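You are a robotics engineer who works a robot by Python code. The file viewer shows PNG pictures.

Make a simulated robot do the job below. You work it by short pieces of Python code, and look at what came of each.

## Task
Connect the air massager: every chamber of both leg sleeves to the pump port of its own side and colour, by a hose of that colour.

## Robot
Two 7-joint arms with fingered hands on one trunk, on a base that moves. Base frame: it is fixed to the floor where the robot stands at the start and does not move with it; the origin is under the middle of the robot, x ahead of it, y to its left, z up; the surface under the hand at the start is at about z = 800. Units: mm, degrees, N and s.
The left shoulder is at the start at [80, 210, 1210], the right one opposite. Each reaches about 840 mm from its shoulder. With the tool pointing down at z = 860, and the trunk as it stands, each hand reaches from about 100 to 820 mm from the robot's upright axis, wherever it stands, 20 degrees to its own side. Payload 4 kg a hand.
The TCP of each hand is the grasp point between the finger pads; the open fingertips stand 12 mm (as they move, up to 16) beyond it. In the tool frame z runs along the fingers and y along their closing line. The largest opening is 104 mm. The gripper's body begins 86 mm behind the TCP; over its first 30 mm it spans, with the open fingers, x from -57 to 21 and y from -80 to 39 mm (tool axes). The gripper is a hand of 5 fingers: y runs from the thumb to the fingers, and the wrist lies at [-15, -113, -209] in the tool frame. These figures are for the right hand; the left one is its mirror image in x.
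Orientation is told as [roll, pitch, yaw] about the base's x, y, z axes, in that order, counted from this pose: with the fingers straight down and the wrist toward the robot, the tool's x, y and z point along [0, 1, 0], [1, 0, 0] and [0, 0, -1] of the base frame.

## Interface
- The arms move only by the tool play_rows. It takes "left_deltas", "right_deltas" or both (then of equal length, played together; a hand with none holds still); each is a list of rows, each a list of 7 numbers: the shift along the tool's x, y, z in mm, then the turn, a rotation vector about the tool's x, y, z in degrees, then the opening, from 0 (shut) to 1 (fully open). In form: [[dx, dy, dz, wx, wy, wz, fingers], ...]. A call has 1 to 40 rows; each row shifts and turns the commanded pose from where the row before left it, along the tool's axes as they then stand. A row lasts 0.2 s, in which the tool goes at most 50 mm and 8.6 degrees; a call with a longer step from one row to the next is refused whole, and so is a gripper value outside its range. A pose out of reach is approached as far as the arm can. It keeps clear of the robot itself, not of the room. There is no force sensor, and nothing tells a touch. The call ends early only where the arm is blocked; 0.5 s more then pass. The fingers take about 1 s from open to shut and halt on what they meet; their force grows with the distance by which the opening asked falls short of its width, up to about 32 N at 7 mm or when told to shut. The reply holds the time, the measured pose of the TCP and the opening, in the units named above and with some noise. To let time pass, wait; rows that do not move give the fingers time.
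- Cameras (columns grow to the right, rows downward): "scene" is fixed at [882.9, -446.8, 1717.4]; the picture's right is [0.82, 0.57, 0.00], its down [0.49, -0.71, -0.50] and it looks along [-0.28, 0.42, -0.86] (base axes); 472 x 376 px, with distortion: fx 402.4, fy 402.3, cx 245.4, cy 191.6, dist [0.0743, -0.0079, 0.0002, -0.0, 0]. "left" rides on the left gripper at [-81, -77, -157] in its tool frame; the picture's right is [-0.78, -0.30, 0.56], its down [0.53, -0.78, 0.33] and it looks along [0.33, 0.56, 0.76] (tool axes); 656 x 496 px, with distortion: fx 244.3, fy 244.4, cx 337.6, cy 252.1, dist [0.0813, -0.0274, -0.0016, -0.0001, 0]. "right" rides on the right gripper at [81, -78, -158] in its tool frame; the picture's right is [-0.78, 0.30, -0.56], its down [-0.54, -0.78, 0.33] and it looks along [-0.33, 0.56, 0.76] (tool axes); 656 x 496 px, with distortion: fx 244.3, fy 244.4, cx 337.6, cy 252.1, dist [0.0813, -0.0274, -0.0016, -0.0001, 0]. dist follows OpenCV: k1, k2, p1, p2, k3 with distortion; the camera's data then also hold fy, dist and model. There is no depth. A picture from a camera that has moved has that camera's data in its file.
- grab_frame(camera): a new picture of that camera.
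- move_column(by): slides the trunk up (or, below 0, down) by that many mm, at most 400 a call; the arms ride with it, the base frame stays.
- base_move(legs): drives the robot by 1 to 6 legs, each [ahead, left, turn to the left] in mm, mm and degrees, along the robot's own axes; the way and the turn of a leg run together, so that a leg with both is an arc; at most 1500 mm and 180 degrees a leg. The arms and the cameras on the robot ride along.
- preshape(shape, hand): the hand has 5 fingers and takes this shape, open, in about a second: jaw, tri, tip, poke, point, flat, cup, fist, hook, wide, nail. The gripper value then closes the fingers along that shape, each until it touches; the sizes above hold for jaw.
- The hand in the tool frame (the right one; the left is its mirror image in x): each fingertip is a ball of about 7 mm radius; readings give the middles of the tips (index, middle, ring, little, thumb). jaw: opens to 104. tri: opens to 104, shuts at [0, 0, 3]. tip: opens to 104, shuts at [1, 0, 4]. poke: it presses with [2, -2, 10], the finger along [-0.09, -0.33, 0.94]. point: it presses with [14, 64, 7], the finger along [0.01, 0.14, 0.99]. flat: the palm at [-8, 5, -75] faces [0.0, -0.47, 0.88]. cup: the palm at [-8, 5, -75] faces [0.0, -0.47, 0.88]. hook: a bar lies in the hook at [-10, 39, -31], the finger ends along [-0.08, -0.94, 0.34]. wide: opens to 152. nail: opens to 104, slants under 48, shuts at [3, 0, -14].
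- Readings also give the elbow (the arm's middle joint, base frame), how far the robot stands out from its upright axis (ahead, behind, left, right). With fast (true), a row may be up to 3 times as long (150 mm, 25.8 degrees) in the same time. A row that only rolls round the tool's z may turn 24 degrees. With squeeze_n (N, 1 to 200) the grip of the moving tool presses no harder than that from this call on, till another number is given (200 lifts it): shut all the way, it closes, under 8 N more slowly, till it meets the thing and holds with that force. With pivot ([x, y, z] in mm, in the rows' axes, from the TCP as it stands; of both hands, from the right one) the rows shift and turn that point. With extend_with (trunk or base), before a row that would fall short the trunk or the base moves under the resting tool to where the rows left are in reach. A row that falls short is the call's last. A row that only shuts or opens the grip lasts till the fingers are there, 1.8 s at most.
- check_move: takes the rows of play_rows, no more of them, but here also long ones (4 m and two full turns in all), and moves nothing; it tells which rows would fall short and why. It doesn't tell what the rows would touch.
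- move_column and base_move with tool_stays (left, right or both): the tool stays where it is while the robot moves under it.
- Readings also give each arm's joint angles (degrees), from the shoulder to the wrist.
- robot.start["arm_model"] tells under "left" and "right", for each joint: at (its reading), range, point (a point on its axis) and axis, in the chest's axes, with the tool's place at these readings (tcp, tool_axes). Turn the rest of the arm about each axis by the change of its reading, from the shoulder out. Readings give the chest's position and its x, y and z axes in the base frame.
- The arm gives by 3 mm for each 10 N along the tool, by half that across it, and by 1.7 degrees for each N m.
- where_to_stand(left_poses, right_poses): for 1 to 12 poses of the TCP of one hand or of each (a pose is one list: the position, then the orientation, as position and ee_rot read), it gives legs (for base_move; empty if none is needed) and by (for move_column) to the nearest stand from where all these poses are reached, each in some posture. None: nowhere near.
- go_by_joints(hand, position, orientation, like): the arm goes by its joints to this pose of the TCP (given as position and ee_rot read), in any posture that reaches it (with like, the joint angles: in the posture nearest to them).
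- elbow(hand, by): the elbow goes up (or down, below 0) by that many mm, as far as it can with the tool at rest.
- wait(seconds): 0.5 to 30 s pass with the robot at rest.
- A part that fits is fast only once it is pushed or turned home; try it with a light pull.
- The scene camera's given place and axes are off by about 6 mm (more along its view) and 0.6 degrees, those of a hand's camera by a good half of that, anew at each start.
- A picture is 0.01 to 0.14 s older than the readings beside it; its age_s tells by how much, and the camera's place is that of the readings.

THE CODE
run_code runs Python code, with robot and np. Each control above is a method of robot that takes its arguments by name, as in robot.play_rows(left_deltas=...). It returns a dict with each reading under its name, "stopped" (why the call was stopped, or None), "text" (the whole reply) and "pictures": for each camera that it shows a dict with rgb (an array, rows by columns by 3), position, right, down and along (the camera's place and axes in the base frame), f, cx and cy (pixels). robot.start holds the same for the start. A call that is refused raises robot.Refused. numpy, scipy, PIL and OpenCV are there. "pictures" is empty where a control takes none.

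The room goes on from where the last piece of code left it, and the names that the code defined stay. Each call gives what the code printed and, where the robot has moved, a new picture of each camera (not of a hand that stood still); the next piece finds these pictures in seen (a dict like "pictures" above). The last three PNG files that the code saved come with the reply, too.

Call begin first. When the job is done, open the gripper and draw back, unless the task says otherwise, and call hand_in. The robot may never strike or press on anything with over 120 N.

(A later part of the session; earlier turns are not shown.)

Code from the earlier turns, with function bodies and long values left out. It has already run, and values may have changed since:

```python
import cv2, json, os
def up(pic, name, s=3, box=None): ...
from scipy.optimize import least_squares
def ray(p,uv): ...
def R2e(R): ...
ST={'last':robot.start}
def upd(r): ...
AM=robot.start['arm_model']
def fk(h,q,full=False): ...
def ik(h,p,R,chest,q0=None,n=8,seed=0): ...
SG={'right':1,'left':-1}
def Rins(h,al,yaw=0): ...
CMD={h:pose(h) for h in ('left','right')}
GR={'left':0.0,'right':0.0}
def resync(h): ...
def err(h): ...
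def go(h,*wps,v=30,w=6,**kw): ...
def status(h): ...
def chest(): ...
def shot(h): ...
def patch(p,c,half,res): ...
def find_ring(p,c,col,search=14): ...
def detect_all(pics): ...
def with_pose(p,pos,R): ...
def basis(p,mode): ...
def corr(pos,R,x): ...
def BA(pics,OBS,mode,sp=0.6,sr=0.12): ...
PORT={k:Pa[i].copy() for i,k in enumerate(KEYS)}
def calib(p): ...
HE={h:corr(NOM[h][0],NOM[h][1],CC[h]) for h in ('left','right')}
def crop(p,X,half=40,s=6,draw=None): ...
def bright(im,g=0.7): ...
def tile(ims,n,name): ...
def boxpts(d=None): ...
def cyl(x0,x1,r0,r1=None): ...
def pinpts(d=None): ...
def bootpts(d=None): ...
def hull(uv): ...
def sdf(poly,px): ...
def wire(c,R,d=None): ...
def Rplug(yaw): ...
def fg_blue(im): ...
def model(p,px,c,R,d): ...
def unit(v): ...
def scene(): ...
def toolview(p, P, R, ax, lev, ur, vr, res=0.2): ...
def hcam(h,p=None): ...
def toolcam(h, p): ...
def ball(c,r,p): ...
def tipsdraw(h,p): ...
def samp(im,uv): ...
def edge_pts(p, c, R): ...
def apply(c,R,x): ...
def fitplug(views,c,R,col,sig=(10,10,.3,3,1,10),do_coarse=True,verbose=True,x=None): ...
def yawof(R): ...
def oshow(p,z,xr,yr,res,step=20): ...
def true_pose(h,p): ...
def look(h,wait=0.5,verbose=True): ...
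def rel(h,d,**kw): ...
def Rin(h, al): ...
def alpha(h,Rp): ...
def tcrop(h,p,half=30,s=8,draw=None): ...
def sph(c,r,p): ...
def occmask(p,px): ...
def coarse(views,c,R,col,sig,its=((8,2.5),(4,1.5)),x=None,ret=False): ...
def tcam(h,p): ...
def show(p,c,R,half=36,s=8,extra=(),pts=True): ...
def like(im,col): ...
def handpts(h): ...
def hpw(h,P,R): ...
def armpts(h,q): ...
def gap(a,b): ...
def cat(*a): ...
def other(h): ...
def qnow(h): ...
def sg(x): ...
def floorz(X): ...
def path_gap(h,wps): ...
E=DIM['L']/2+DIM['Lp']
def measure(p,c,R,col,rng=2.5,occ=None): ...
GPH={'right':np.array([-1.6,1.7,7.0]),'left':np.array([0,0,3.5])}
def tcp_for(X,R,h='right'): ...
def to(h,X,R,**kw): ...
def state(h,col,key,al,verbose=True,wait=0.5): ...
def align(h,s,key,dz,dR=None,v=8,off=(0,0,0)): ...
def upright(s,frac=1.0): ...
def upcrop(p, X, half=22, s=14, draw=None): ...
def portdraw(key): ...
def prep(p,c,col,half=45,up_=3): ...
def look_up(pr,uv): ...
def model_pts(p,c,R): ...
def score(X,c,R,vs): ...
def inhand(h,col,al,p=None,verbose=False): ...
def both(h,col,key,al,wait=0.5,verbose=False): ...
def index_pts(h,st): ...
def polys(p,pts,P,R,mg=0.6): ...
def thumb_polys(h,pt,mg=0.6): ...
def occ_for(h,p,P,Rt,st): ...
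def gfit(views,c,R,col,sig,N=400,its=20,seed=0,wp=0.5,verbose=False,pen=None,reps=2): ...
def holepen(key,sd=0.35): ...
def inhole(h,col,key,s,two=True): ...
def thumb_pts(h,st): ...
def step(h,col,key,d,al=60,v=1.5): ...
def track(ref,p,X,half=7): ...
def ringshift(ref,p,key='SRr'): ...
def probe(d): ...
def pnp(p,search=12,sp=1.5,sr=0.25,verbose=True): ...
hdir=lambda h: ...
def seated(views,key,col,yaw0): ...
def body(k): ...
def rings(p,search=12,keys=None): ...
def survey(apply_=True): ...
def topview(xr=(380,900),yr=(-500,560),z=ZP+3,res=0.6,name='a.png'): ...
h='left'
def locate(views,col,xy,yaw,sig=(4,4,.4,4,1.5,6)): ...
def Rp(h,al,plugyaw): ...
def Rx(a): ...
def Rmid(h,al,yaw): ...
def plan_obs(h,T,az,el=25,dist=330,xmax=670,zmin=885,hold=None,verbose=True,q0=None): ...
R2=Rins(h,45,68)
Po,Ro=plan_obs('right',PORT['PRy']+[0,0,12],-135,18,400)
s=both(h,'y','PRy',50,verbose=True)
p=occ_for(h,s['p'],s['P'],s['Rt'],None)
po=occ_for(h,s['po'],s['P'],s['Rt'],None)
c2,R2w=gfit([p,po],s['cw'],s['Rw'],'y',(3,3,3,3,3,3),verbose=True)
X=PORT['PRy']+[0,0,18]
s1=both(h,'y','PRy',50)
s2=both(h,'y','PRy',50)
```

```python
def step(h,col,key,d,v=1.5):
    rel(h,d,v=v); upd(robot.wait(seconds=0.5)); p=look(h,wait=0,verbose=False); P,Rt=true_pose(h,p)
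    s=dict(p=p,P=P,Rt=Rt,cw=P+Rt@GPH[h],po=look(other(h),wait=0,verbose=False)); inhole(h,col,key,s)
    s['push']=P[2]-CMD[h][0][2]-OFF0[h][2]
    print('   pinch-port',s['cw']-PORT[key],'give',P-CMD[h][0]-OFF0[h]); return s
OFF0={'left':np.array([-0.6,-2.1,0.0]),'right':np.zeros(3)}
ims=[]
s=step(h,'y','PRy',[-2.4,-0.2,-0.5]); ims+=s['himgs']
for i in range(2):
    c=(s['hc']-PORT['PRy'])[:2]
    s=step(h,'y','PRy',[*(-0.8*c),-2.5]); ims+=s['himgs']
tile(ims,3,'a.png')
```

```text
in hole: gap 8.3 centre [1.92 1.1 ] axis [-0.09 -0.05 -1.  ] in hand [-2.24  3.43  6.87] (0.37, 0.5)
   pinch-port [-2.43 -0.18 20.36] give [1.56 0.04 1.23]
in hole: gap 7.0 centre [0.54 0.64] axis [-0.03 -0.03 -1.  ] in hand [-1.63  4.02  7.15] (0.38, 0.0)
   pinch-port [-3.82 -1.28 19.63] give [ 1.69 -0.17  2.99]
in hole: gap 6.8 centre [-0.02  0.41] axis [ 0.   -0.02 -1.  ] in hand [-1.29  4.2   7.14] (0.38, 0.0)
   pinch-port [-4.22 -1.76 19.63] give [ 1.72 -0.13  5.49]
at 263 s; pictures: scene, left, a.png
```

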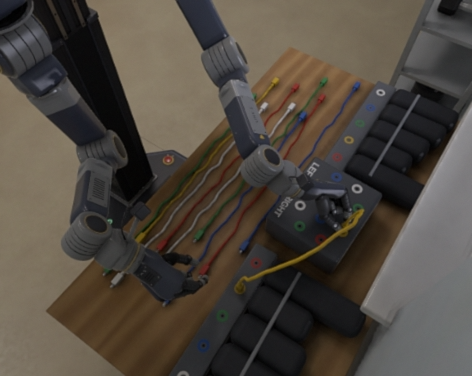

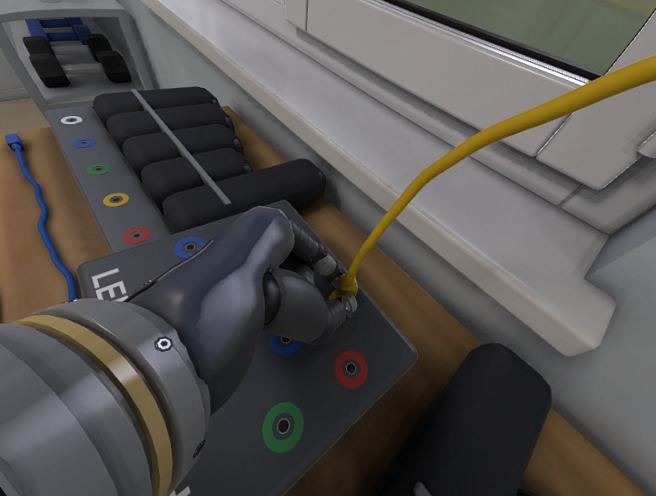

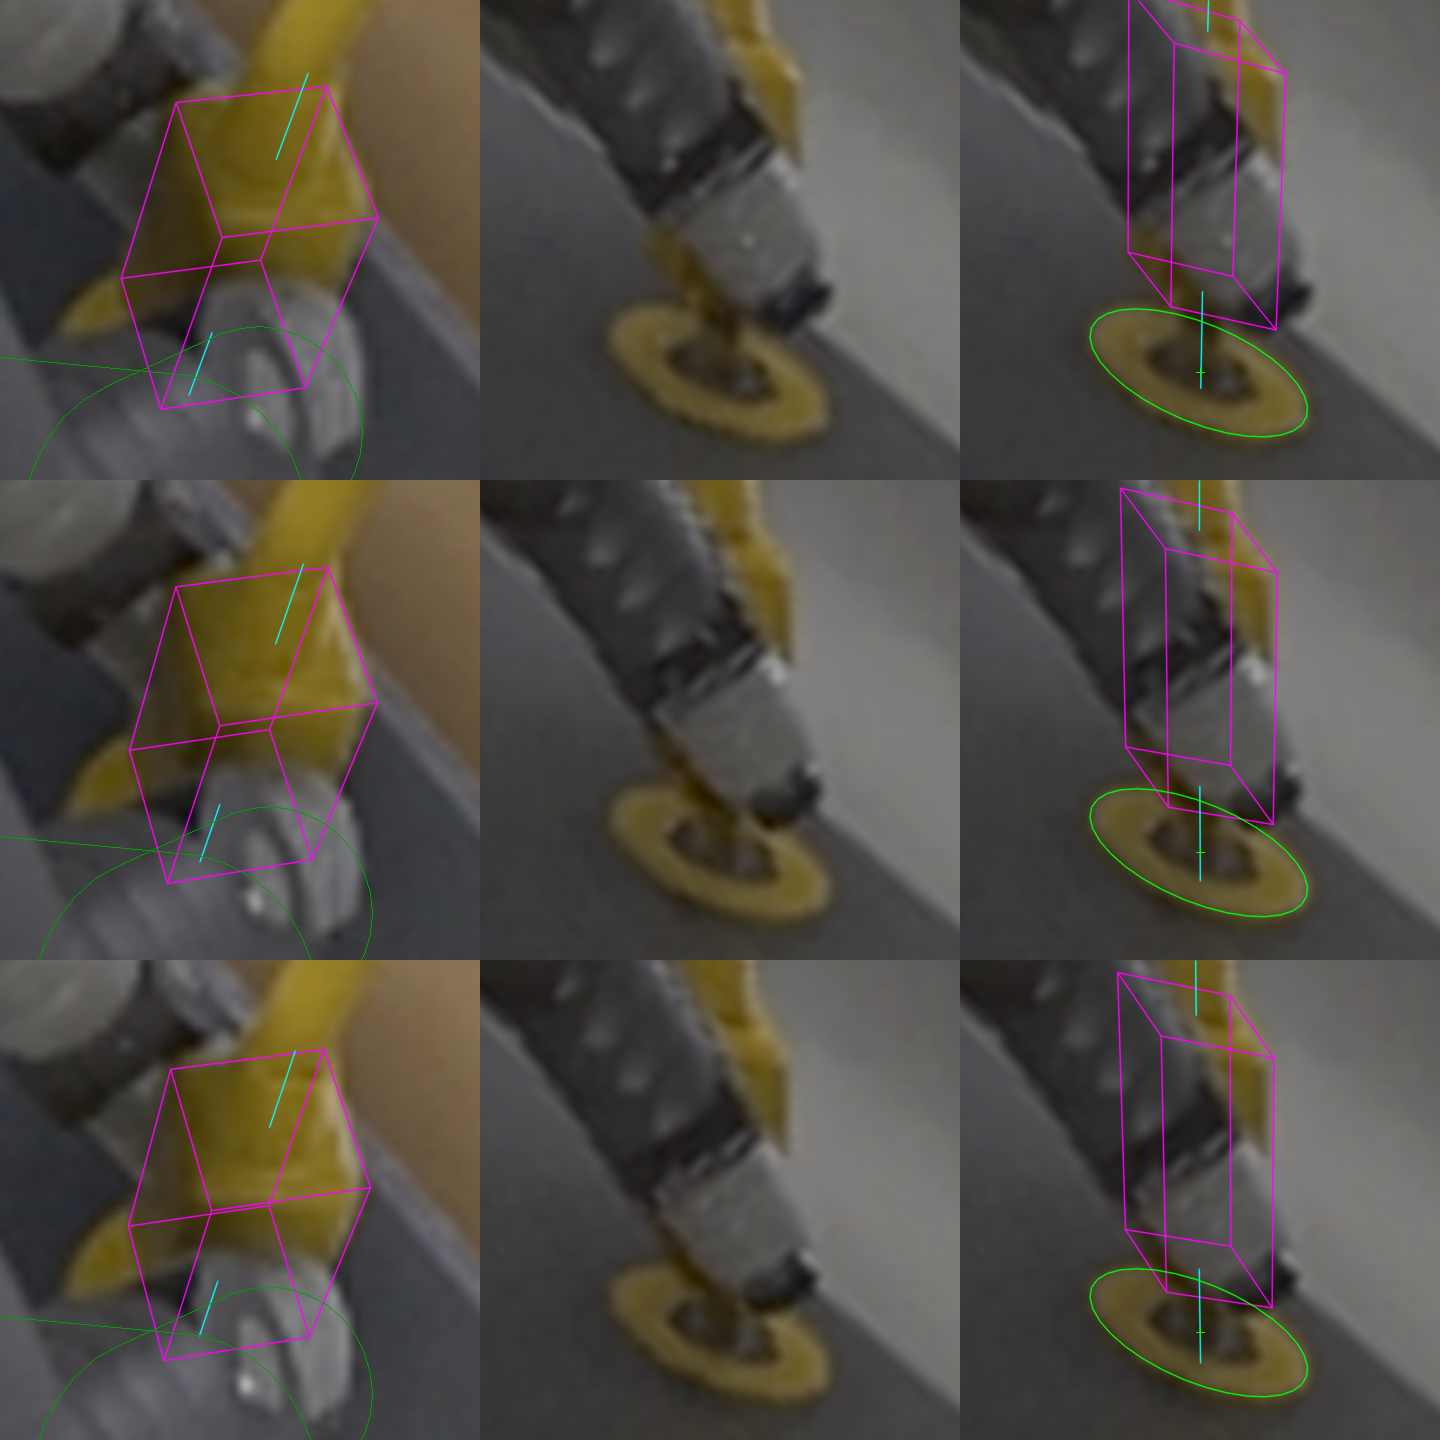

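```python
ims=[]
for i in range(2):
    c=(s['hc']-PORT['PRy'])[:2]
    s=step(h,'y','PRy',[*(-0.8*c),-1.5]); ims+=s['himgs']; status(h); f=ST['last'][h+'_fingertips']; print(f[0],f[4])
tile(ims,3,'a.png'); up(bright(s['po']['rgb']),'b.png',6,(0,100,200,260))
```

```text
in hole: gap 5.6 centre [0.04 0.46] axis [-0.   -0.02 -1.  ] in hand [-1.84  3.96  7.35] (0.39, 0.0)
   pinch-port [-4.57 -1.28 18.19] give [1.34 0.68 5.54]
left [842.    4.1 903.2] [-45.6   0.   67.7] w 4.5 q [-24.9  60.4 -30.5  28.1 -28.4 -65.1 137.8] el [ 418.4  151.1 1046.2] err [ 1.77 -0.02  6.63] [-0.23 -0.56 -0.3 ]
[-1.2, 9.9, 4.1] [-0.2, -9.6, 1.9]
!! far from the aim left [2.   0.44 7.83] [-0.23 -0.56 -0.3 ] time: 265.4
left_position: [842.2, 4.2, 902.9]
left_ee_rot: [-45.6, 0.0, 67.7]
left_width: 4.5
left_shape: tip
left_fingertips: [[-1.2, 9.9, 4.1], [7.7, -1.3, -59.0], [25.6, -3.4, -65.7], [37.2, -4.6, -70.3], [-0.2, -9.6, 1.9]]
left_joint angles: [-24.9, 60.5, -30.5, 28.0, -28.5, -65.0, 137.9]
left_
in hole: gap 5.4 centre [0.12 0.47] axis [-0.01 -0.02 -1.  ] in hand [-1.98  3.9   7.19] (0.39, 0.0)
   pinch-port [-4.44 -1.22 17.83] give [1.5  1.11 6.68]
left [842.2   4.2 902.8] [-45.6   0.   67.7] w 4.5 q [-24.9  60.5 -30.5  28.  -28.5 -64.9 137.9] el [ 418.4  151.1 1046.2] err [2.   0.44 7.73] [-0.23 -0.56 -0.3 ]
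[-1.2, 9.9, 4.1] [-0.2, -9.6, 1.9]
at 266 s; pictures: scene, a.png, b.png
```

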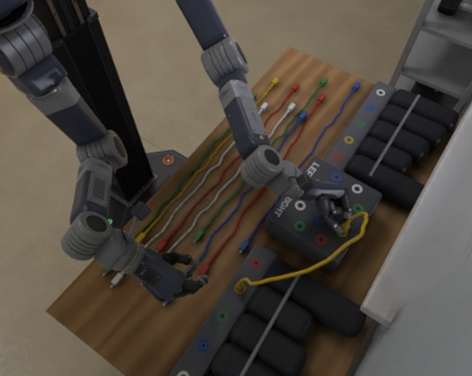

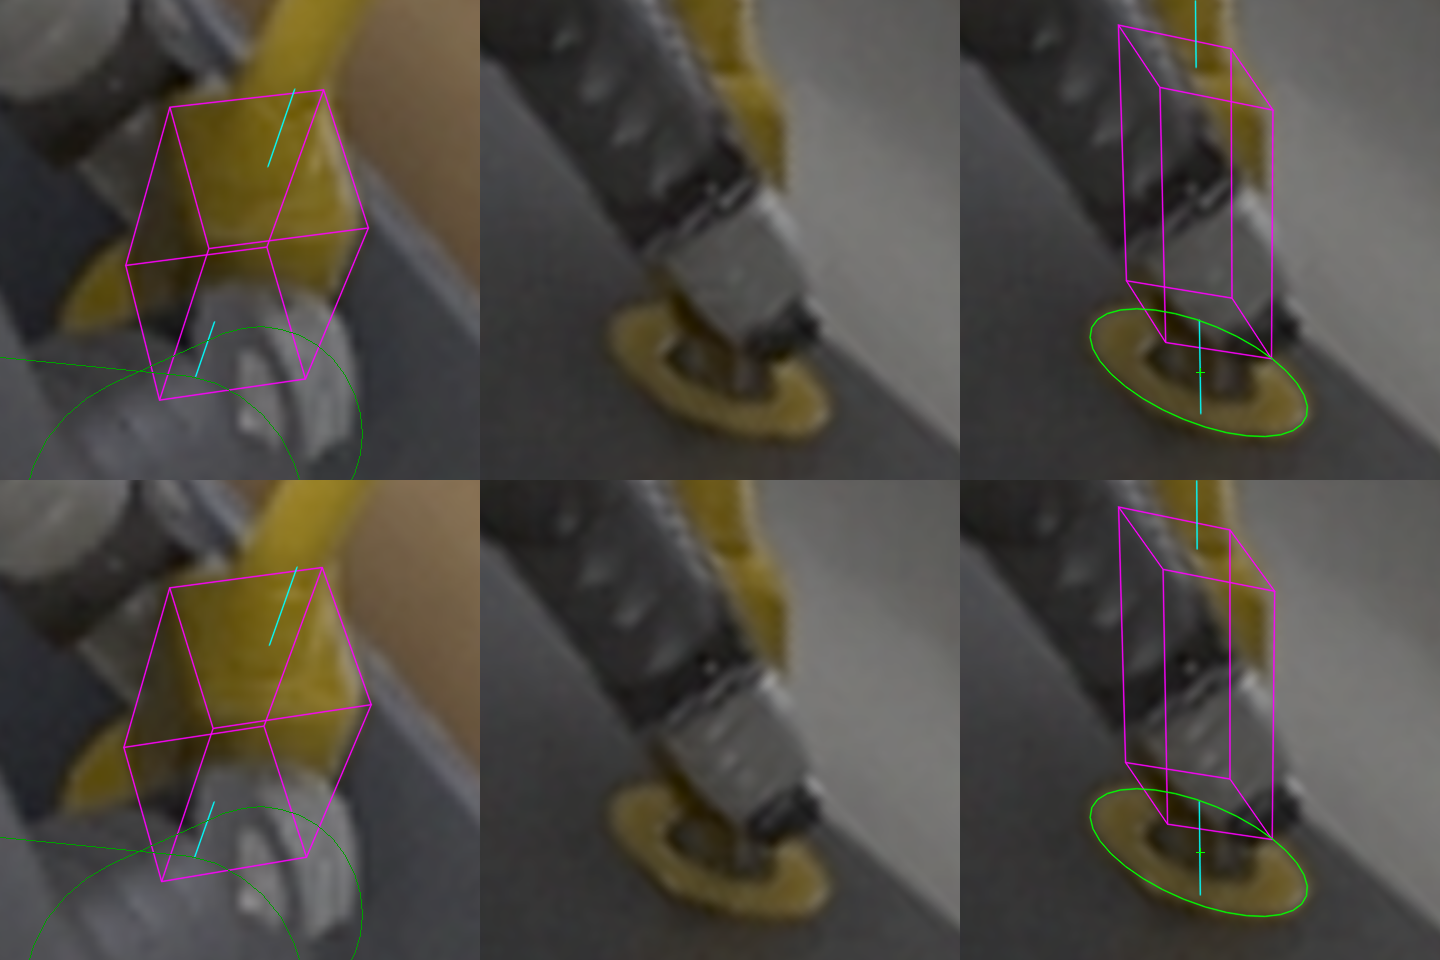

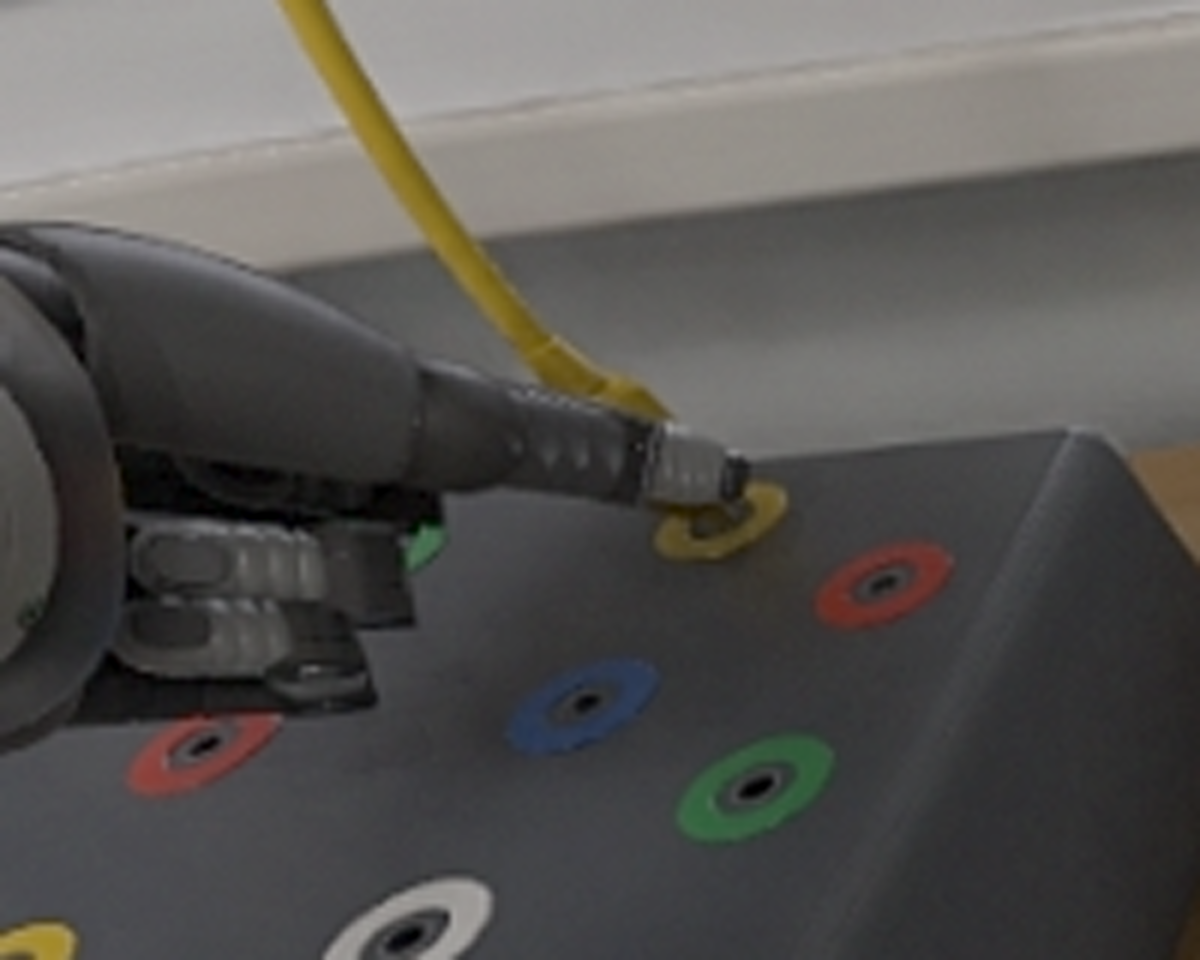

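```python
ims=[]
for d in ([0.6,1.4,0.5],[0.6,1.4,0]):
    s=step(h,'y','PRy',d); ims+=s['himgs']; f=ST['last'][h+'_fingertips']; print(f[0],f[4])
tile(ims,3,'a.png')
```

```text
in hole: gap 4.8 centre [0.24 0.69] axis [-0.01 -0.03 -1.  ] in hand [-1.84  4.    7.59] (0.38, 0.0)
   pinch-port [-4.54 -1.03 17.57] give [ 0.79 -0.1   5.91]
[-1.2, 9.9, 4.1] [-0.2, -9.6, 1.9]
in hole: gap 4.9 centre [0.45 1.52] axis [-0.03 -0.08 -1.  ] in hand [-2.56  3.32  7.02] (0.37, 0.0)
   pinch-port [-4.16  0.47 16.8 ] give [0.58 0.01 5.15]
[-1.2, 9.3, 4.0] [-3.3, -9.2, 2.1]
at 270 s; pictures: scene, a.png
```

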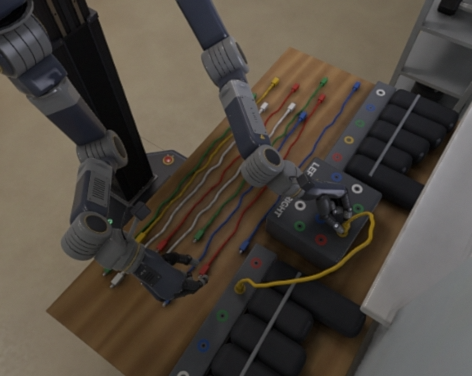

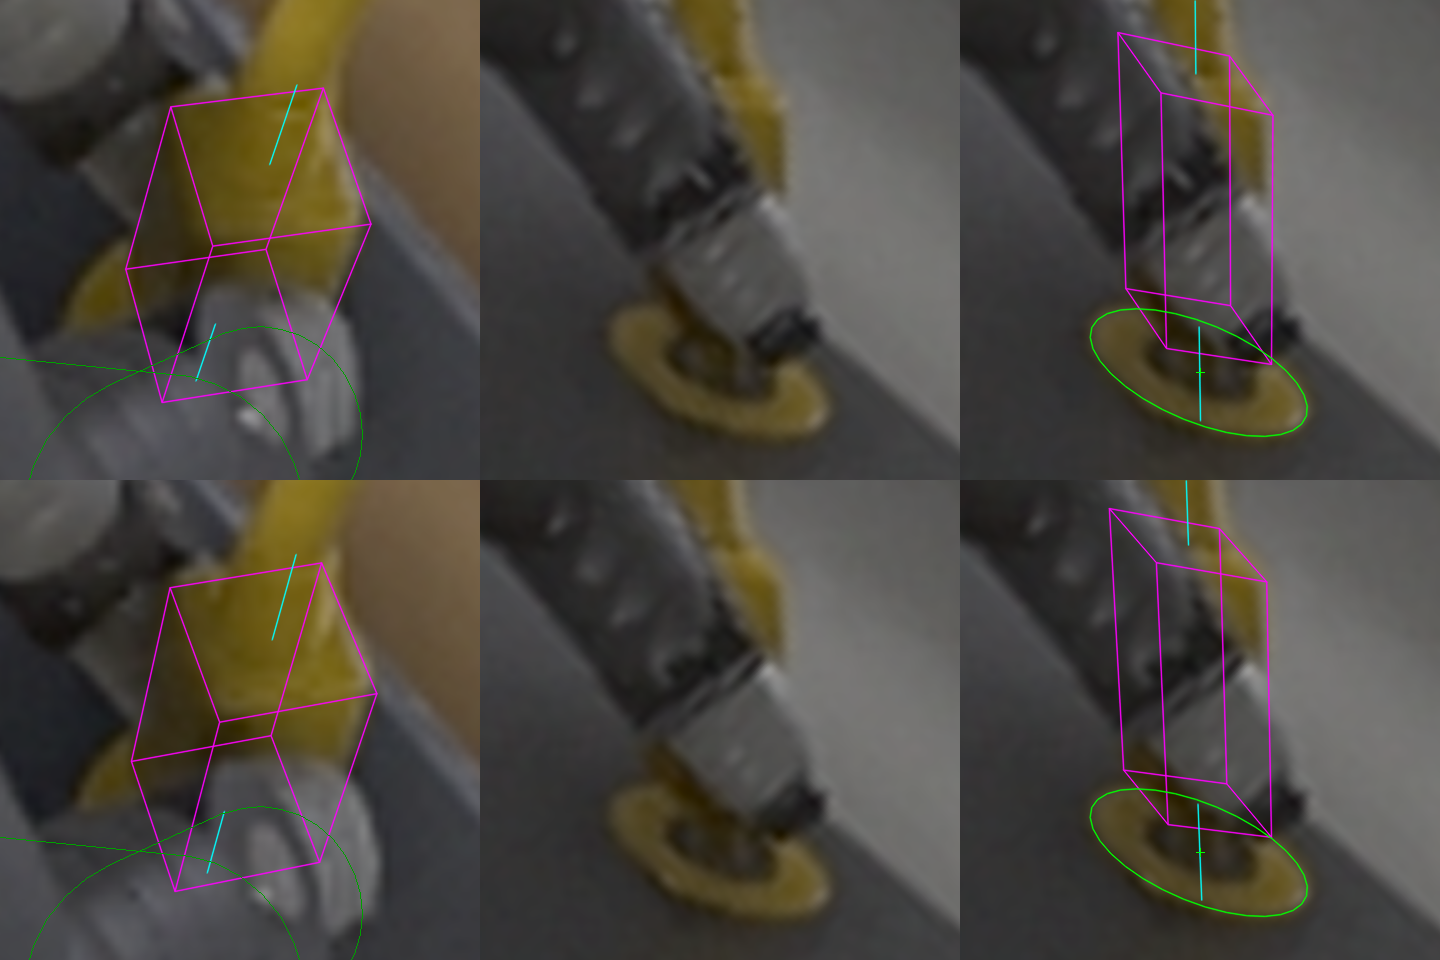

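```python
def play(rows,ends,tol=14,**kw):
    n=max(len(x) for x in rows.values())
    for h in rows: rows[h]=rows[h]+[[0,0,0,0,0,0,GR[h]]]*(n-len(rows[h]))
    for i in range(0,n,40):
        r=upd(robot.play_rows(**{h+'_deltas':rows[h][i:i+40] for h in rows},**kw))
        if r.get('stopped'):
            for h in rows: resync(h)
            return False
    ok=True
    for h in rows:
        CMD[h]=ends[h]; e,er=err(h)
        if np.linalg.norm(e)>tol or np.linalg.norm(er)>4:
            print('!! far from the aim',h,e,er); ok=False
    return ok
ims=[]
for d in ([-0.3,-1.2,-2],[0,0,-1.5]):
    s=step(h,'y','PRy',d); ims+=s['himgs']; f=ST['last'][h+'_fingertips']; print(f[0],f[4],err(h))
tile(ims,3,'a.png')
```

```text
in hole: gap 4.9 centre [0.6  1.29] axis [-0.03 -0.07 -1.  ] in hand [-2.48  3.39  6.9 ] (0.39, 0.0)
   pinch-port [-3.91  0.12 16.73] give [1.13 0.85 7.07]
[-1.2, 9.3, 4.0] [-3.3, -9.2, 2.1] (array([ 1.7 , -0.46,  7.43]), array([-0.13, -0.59, -0.4 ]))
in hole: gap 4.9 centre [0.35 0.92] axis [-0.02 -0.05 -1.  ] in hand [-2.31  3.39  6.29] (0.39, 0.0)
   pinch-port [-3.65 -0.45 16.44] give [1.39 0.28 8.28]
[-1.2, 9.3, 4.0] [-2.7, -9.4, 1.9] (array([ 1.9 , -0.96, 10.33]), array([-0.15, -0.91, -0.2 ]))
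at 272 s; pictures: scene, a.png
```

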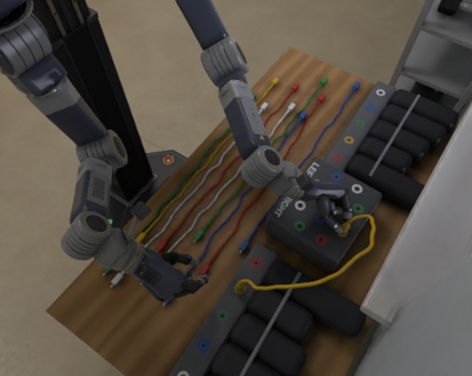

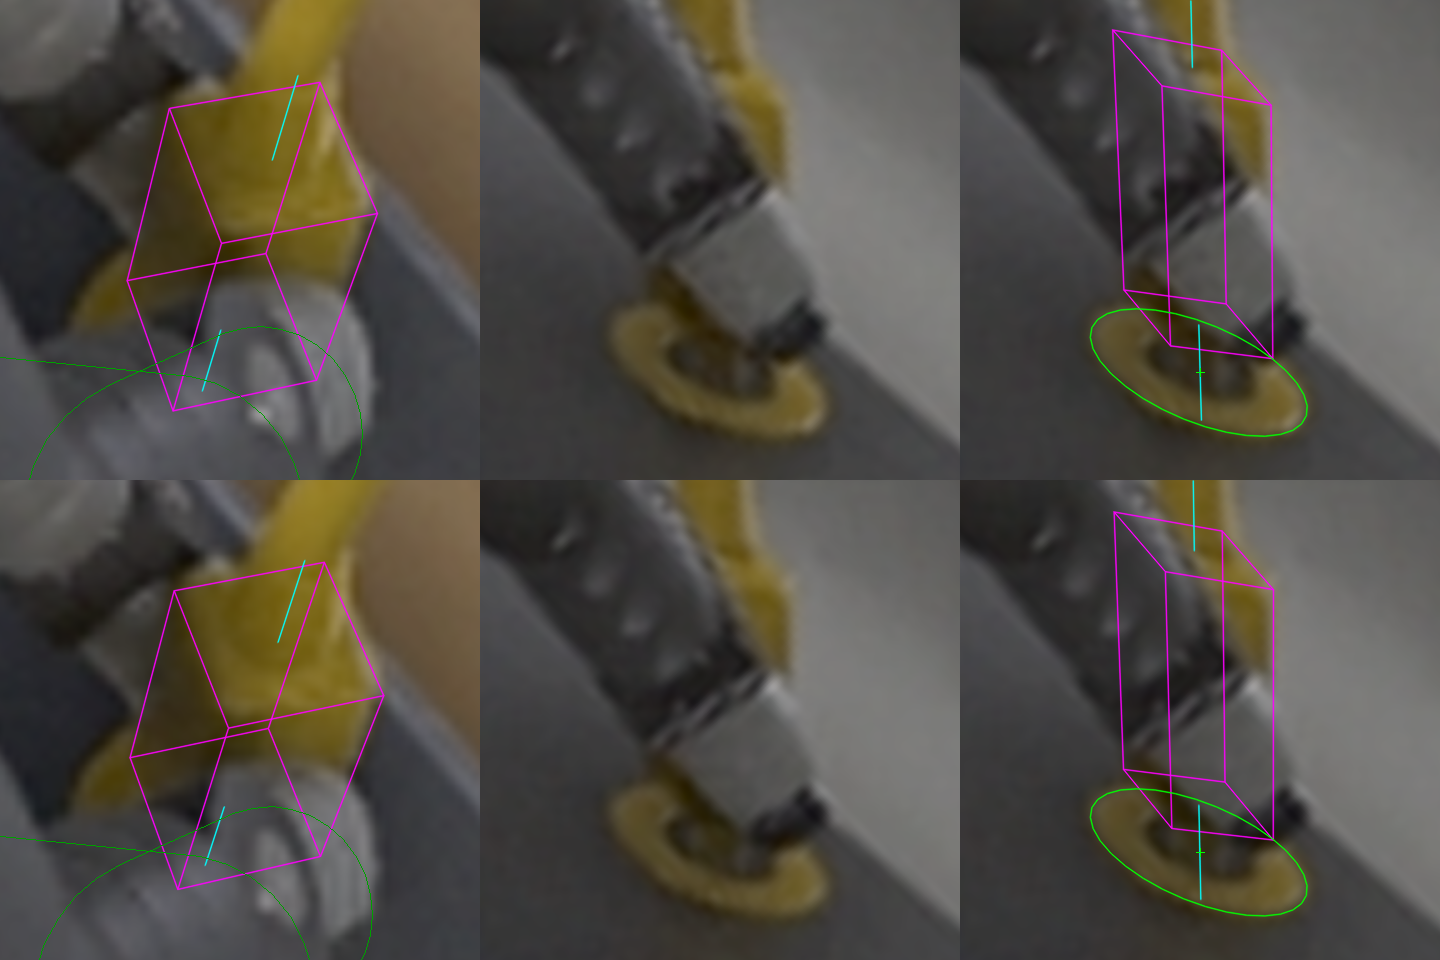

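```python
po=s['po']; P,Rt=s['P'],s['Rt']
for uv in ((62,217),(50,219),(30,220)):
    d=ray(po,uv); o=Rt.T@(po['position']-P); dt=Rt.T@d; t=(55-o[0])/dt[0]; print('little finger edge',o+t*dt,(po['position']+t*d)[2]-PORT['PRy'][2])
def wiggle(h,r=1.5,dz=0,n=8,turns=1):
    p0=CMD[h][0].copy(); w=[(p0+[r*np.cos(a),r*np.sin(a),dz*(i+1)/(n*turns)],) for i,a in enumerate(np.linspace(0,2*np.pi*turns,n*turns,endpoint=False))]+[(p0+[0,0,dz],)]
    return go(h,*w,v=5)
rel(h,[-0.3,-0.7,1],v=2); wiggle(h,2.0)
s=step(h,'y','PRy',[0,0,0]); tile(s['himgs'],3,'a.png')
```

```text
little finger edge [ 55.    41.13 -18.82] -5.819307334707787
little finger edge [ 55.    25.01 -37.61] 7.289541527571146
little finger edge [ 55.    18.91 -56.19] 20.277551552020327
in hole: gap 5.3 centre [-0.77 -2.1 ] axis [ 0.04  0.1  -0.99] in hand [-1.91  3.    5.  ] (0.36, 0.0)
   pinch-port [-3.51 -3.56 16.18] give [ 1.83 -2.11  7.02]
at 276 s; pictures: scene, a.png
```

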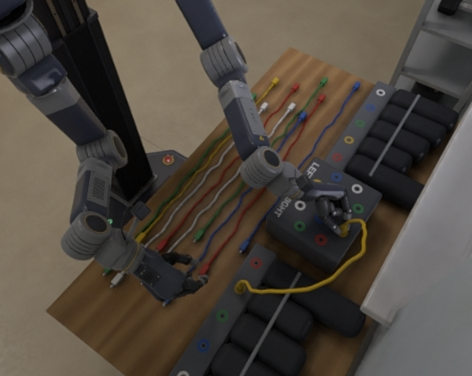

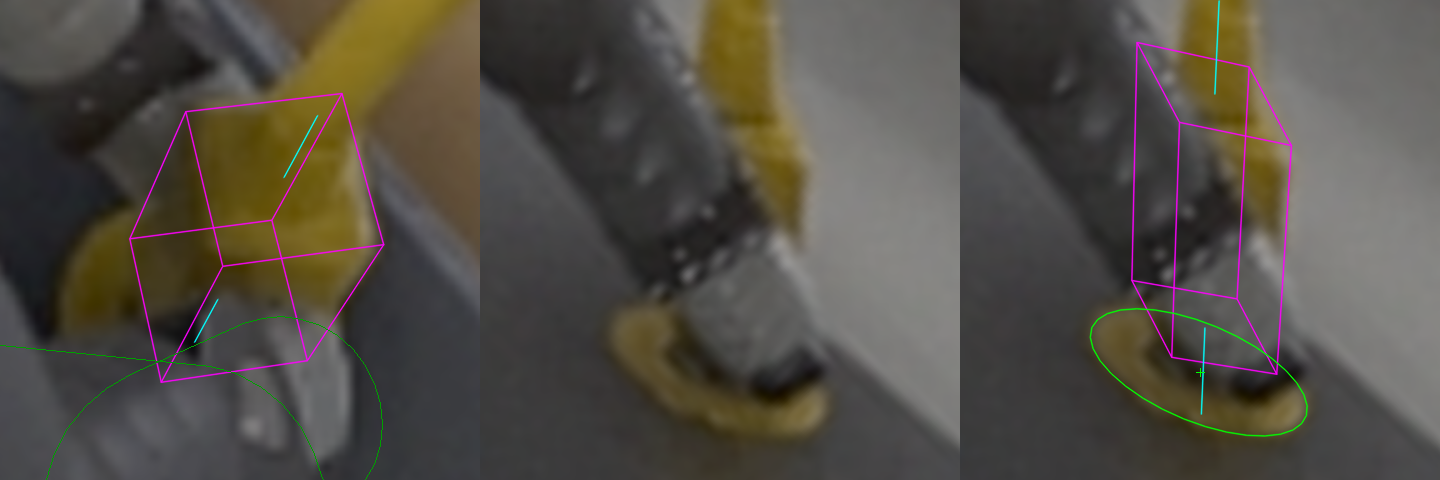

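```python
po=s['po']; P,Rt=s['P'],s['Rt']; f=np.array(ST['last']['left_fingertips'])+np.array([.6,.6,1.2])
dr=[((0,255,0),ball(P+Rt@x,7,po)) for x in f]
X=P+Rt@np.array([30,10,-40.])
# outline of the pump's top under the hand
for xt,zt in ((55,-33),(40,-24),(21,-19)):
    a=[P+Rt@np.array([xt,y,zt]) for y in (0,38)]; dr.append(((255,0,0),a)); dr.append(((0,255,255),[[*q[:2],PORT['PRy'][2]] for q in a])); print(xt,[round(q[2]-PORT['PRy'][2],1) for q in a])
tile([upcrop(po,X,70,6),upcrop(po,X,70,6,dr)],2,'a.png')
```

```text
55 [np.float64(3.9), np.float64(3.9)]
40 [np.float64(8.2), np.float64(8.3)]
21 [np.float64(18.3), np.float64(18.3)]
at 276 s; pictures: a.png
```

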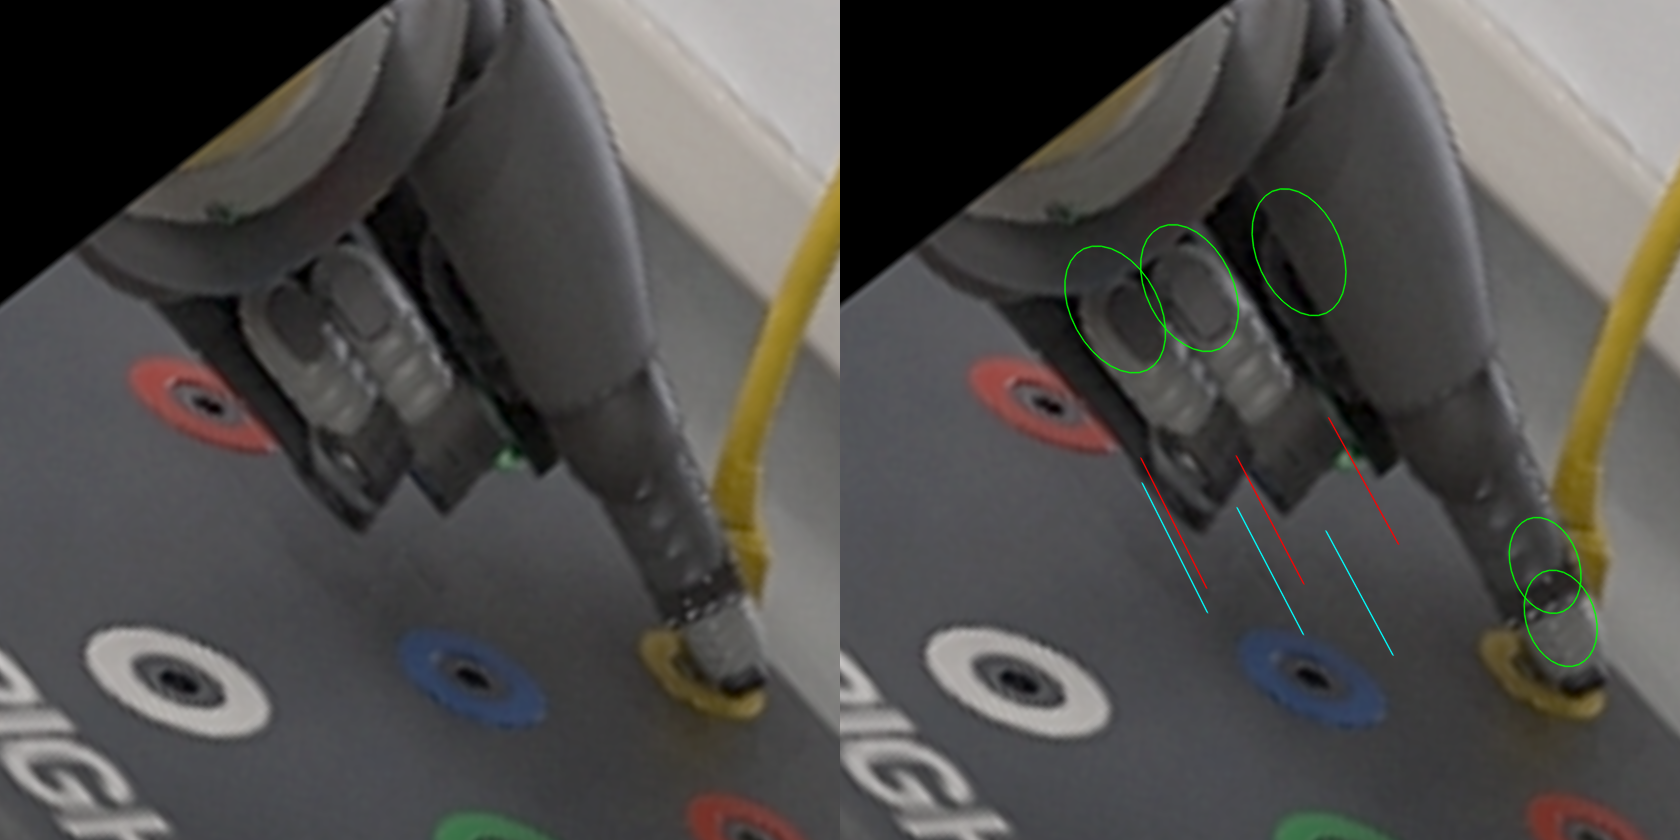

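```python
def inhole(h,col,key,s,two=True,z0s=(13.5,18.5),verbose=True):
    p=occ_for(h,s['p'],s['P'],s['Rt'],s['p']['st']); views=[p]
    if two and 'po' in s: views.append(occ_for(h,s['po'],s['P'],s['Rt'],s['p']['st']))
    y=s['Rt'][:,1].copy(); y[2]=0; y=unit(y); a=np.array([0,0,-1.]); R0_=np.stack([a,y,np.cross(a,y)],1); res=[]
    for z0 in z0s:
        c,R=gfit(views,PORT[key]+[0,0,z0],R0_,col,(2.2,1.5,1.5,5,5,5),pen=holepen(key),reps=1,wp=0.25); res.append((ST['sc'],c,R))
    res.sort(key=lambda r:-r[0]); sc,c,R=res[0]
    if verbose: print('in hole: gap %.1f'%(c[2]-PORT[key][2]-12.5),'centre',(c-PORT[key])[:2],'in hand',s['Rt'].T@(c-s['P']),'cands',[(round(float(r[0]),3),round(float(r[1][2]-PORT[key][2]-12.5),1)) for r in res])
    X=PORT[key]+[0,0,14]; s['hc'],s['hR']=c,R; s['gap']=c[2]-PORT[key][2]-12.5
    s['himgs']=[show(p,c,R,24,10)]+([upcrop(s['po'],X,24,10),upcrop(s['po'],X,24,10,wire(c,R)+portdraw(key))] if 'po' in s else [])
    return s
_gfit=gfit
def gfit(views,c,R,col,sig,**kw):
    c2,R2=_gfit(views,c,R,col,sig,**kw); cc='Y' if (col=='y' and 'occ' in views[0]) else col
    vs=[(p,prep(p,c2,cc),model_pts(p,c2,R2)) for p in views]; ST['sc']=score(np.zeros((1,6)),c2,R2,vs)[0]/sum(len(v[2][0]) for v in vs)
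    return c2,R2
inhole(h,'y','PRy',s); ims=s['himgs']
s=step(h,'y','PRy',[0,1.5,4]); ims+=s['himgs']
tile(ims,3,'a.png')
```

```text
in hole: gap 6.8 centre [-1.31 -2.49] in hand [-2.76  2.43  3.67] cands [(0.388, 6.8), (0.382, 5.3)]
in hole: gap 3.2 centre [-0.14  0.06] in hand [-1.9   3.02  7.14] cands [(0.397, 3.2), (0.397, 3.2)]
   pinch-port [-4.29 -0.84 15.7 ] give [ 1.07 -0.9   2.56]
at 278 s; pictures: scene, a.png
```

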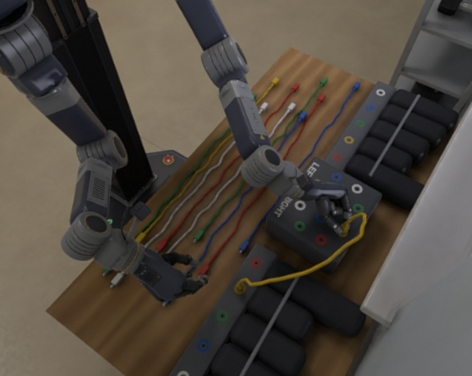

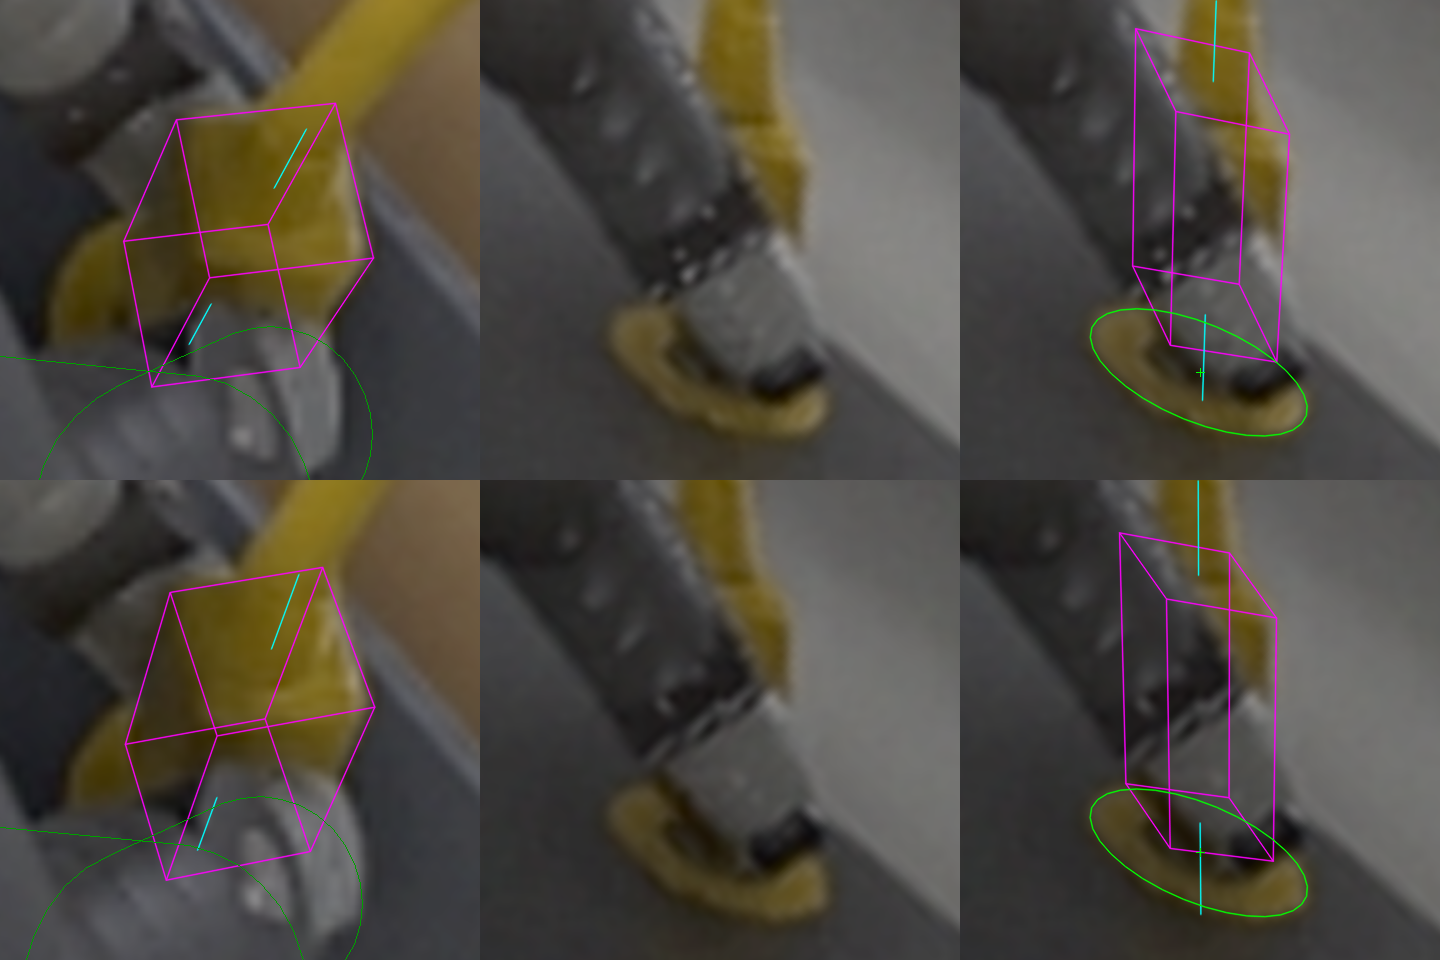

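```python
ims=[]
for d in ([0,0,-2.5],[0,0,-2.5]):
    c=(s['hc']-PORT['PRy'])[:2]
    s=step(h,'y','PRy',np.array(d)-np.r_[0.8*c,0]); ims+=s['himgs']; f=ST['last'][h+'_fingertips']; print(f[0],f[4],err(h))
tile(ims,3,'a.png')
```

```text
in hole: gap 4.2 centre [-0.29  0.31] in hand [-3.2   2.76  5.81] cands [(0.401, 4.2), (0.397, 3.5)]
   pinch-port [-4.32 -0.37 14.83] give [ 0.92 -0.39  4.18]
[-0.8, 8.9, 4.1] [-1.9, -9.2, 1.8] (array([ 1.59, -0.11,  5.23]), array([-0.  , -0.54, -0.3 ]))
in hole: gap 3.3 centre [-0.13  0.54] in hand [-2.8   3.19  6.68] cands [(0.392, 3.3), (0.391, 3.8)]
   pinch-port [-4.62 -0.42 14.72] give [ 0.38 -0.18  6.57]
[-2.4, 9.3, 4.5] [-1.8, -9.0, 2.4] (array([ 1.16, -0.06,  7.53]), array([-0.23, -0.56, -0.3 ]))
at 280 s; pictures: scene, a.png
```

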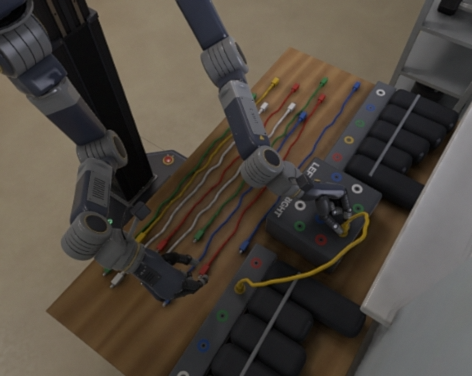

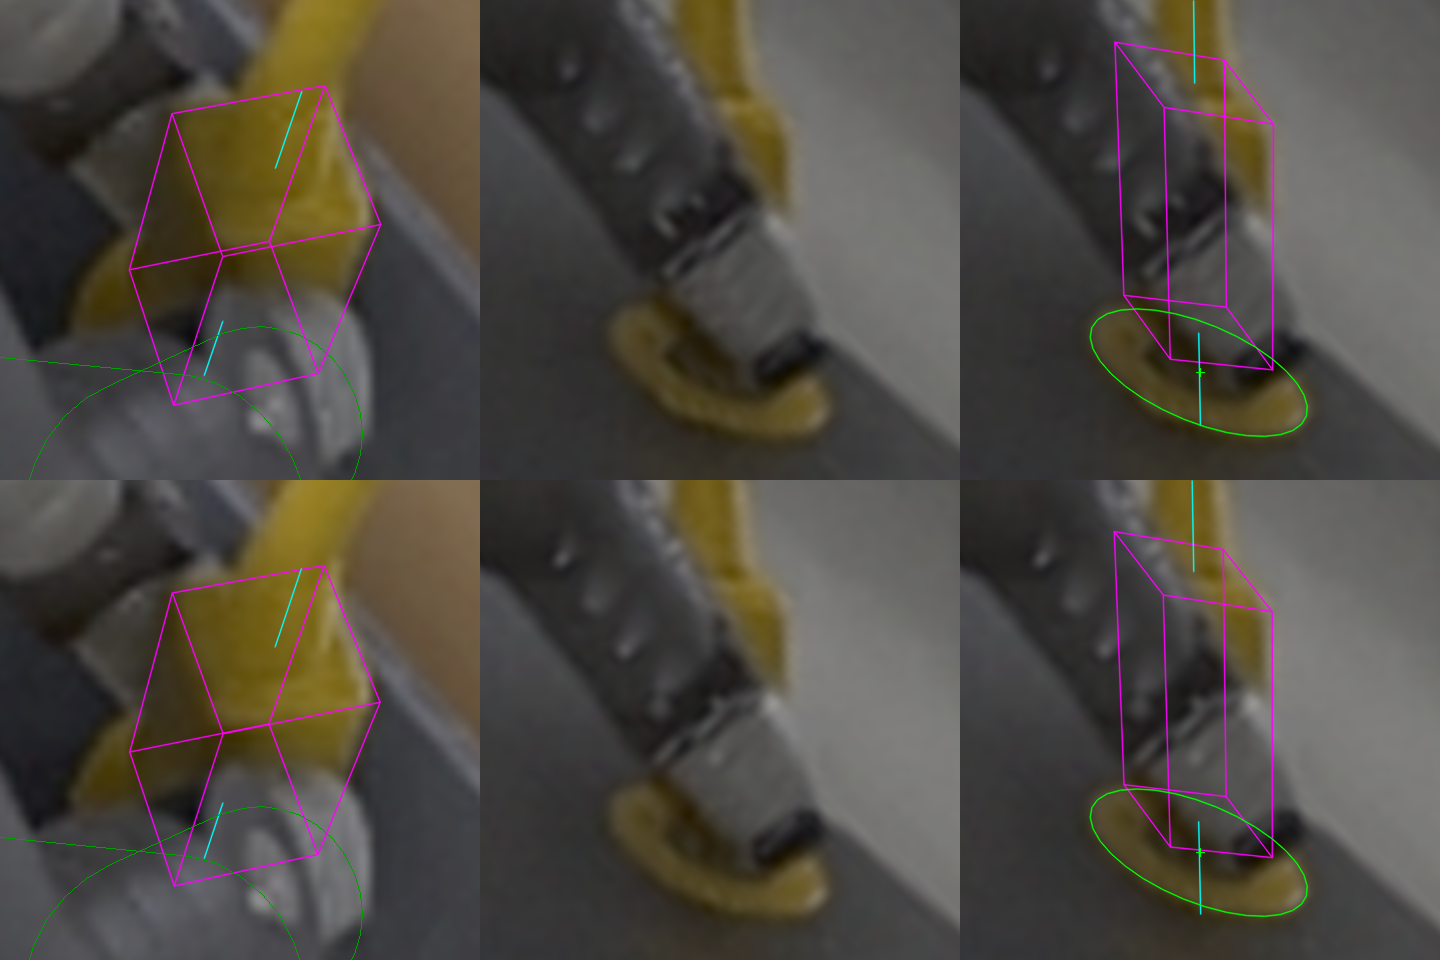

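```python
ims=[]
for i in range(4):
    c=(s['hc']-PORT['PRy'])[:2]
    s=step(h,'y','PRy',np.r_[-0.8*c,-2.0]); ims+=s['himgs']; f=ST['last'][h+'_fingertips']; print(f[0],f[4],err(h))
    if s['gap']<1.0 or s['push']>13: break
tile(ims,3,'a.png')
```

```text
in hole: gap 1.3 centre [0.41 0.12] in hand [-2.5   3.22  6.57] cands [(0.401, 1.3), (0.401, 1.3)]
   pinch-port [-3.83 -0.97 12.86] give [ 1.07 -0.3   6.7 ]
[-2.4, 9.3, 4.5] [-1.8, -9.0, 2.4] (array([ 1.86, -1.12,  8.23]), array([-0.13, -0.59, -0.4 ]))
in hole: gap -0.1 centre [0.35 0.14] in hand [-2.33  3.4   6.9 ] cands [(0.405, -0.1), (0.405, 0.0)]
   pinch-port [-4.07 -1.08 11.85] give [ 1.15 -0.31  7.69]
[-2.4, 9.3, 4.5] [-1.8, -9.0, 2.4] (array([ 1.18, -1.43,  8.53]), array([-0.17, -0.69, -0.3 ]))
at 283 s; pictures: scene, a.png
```

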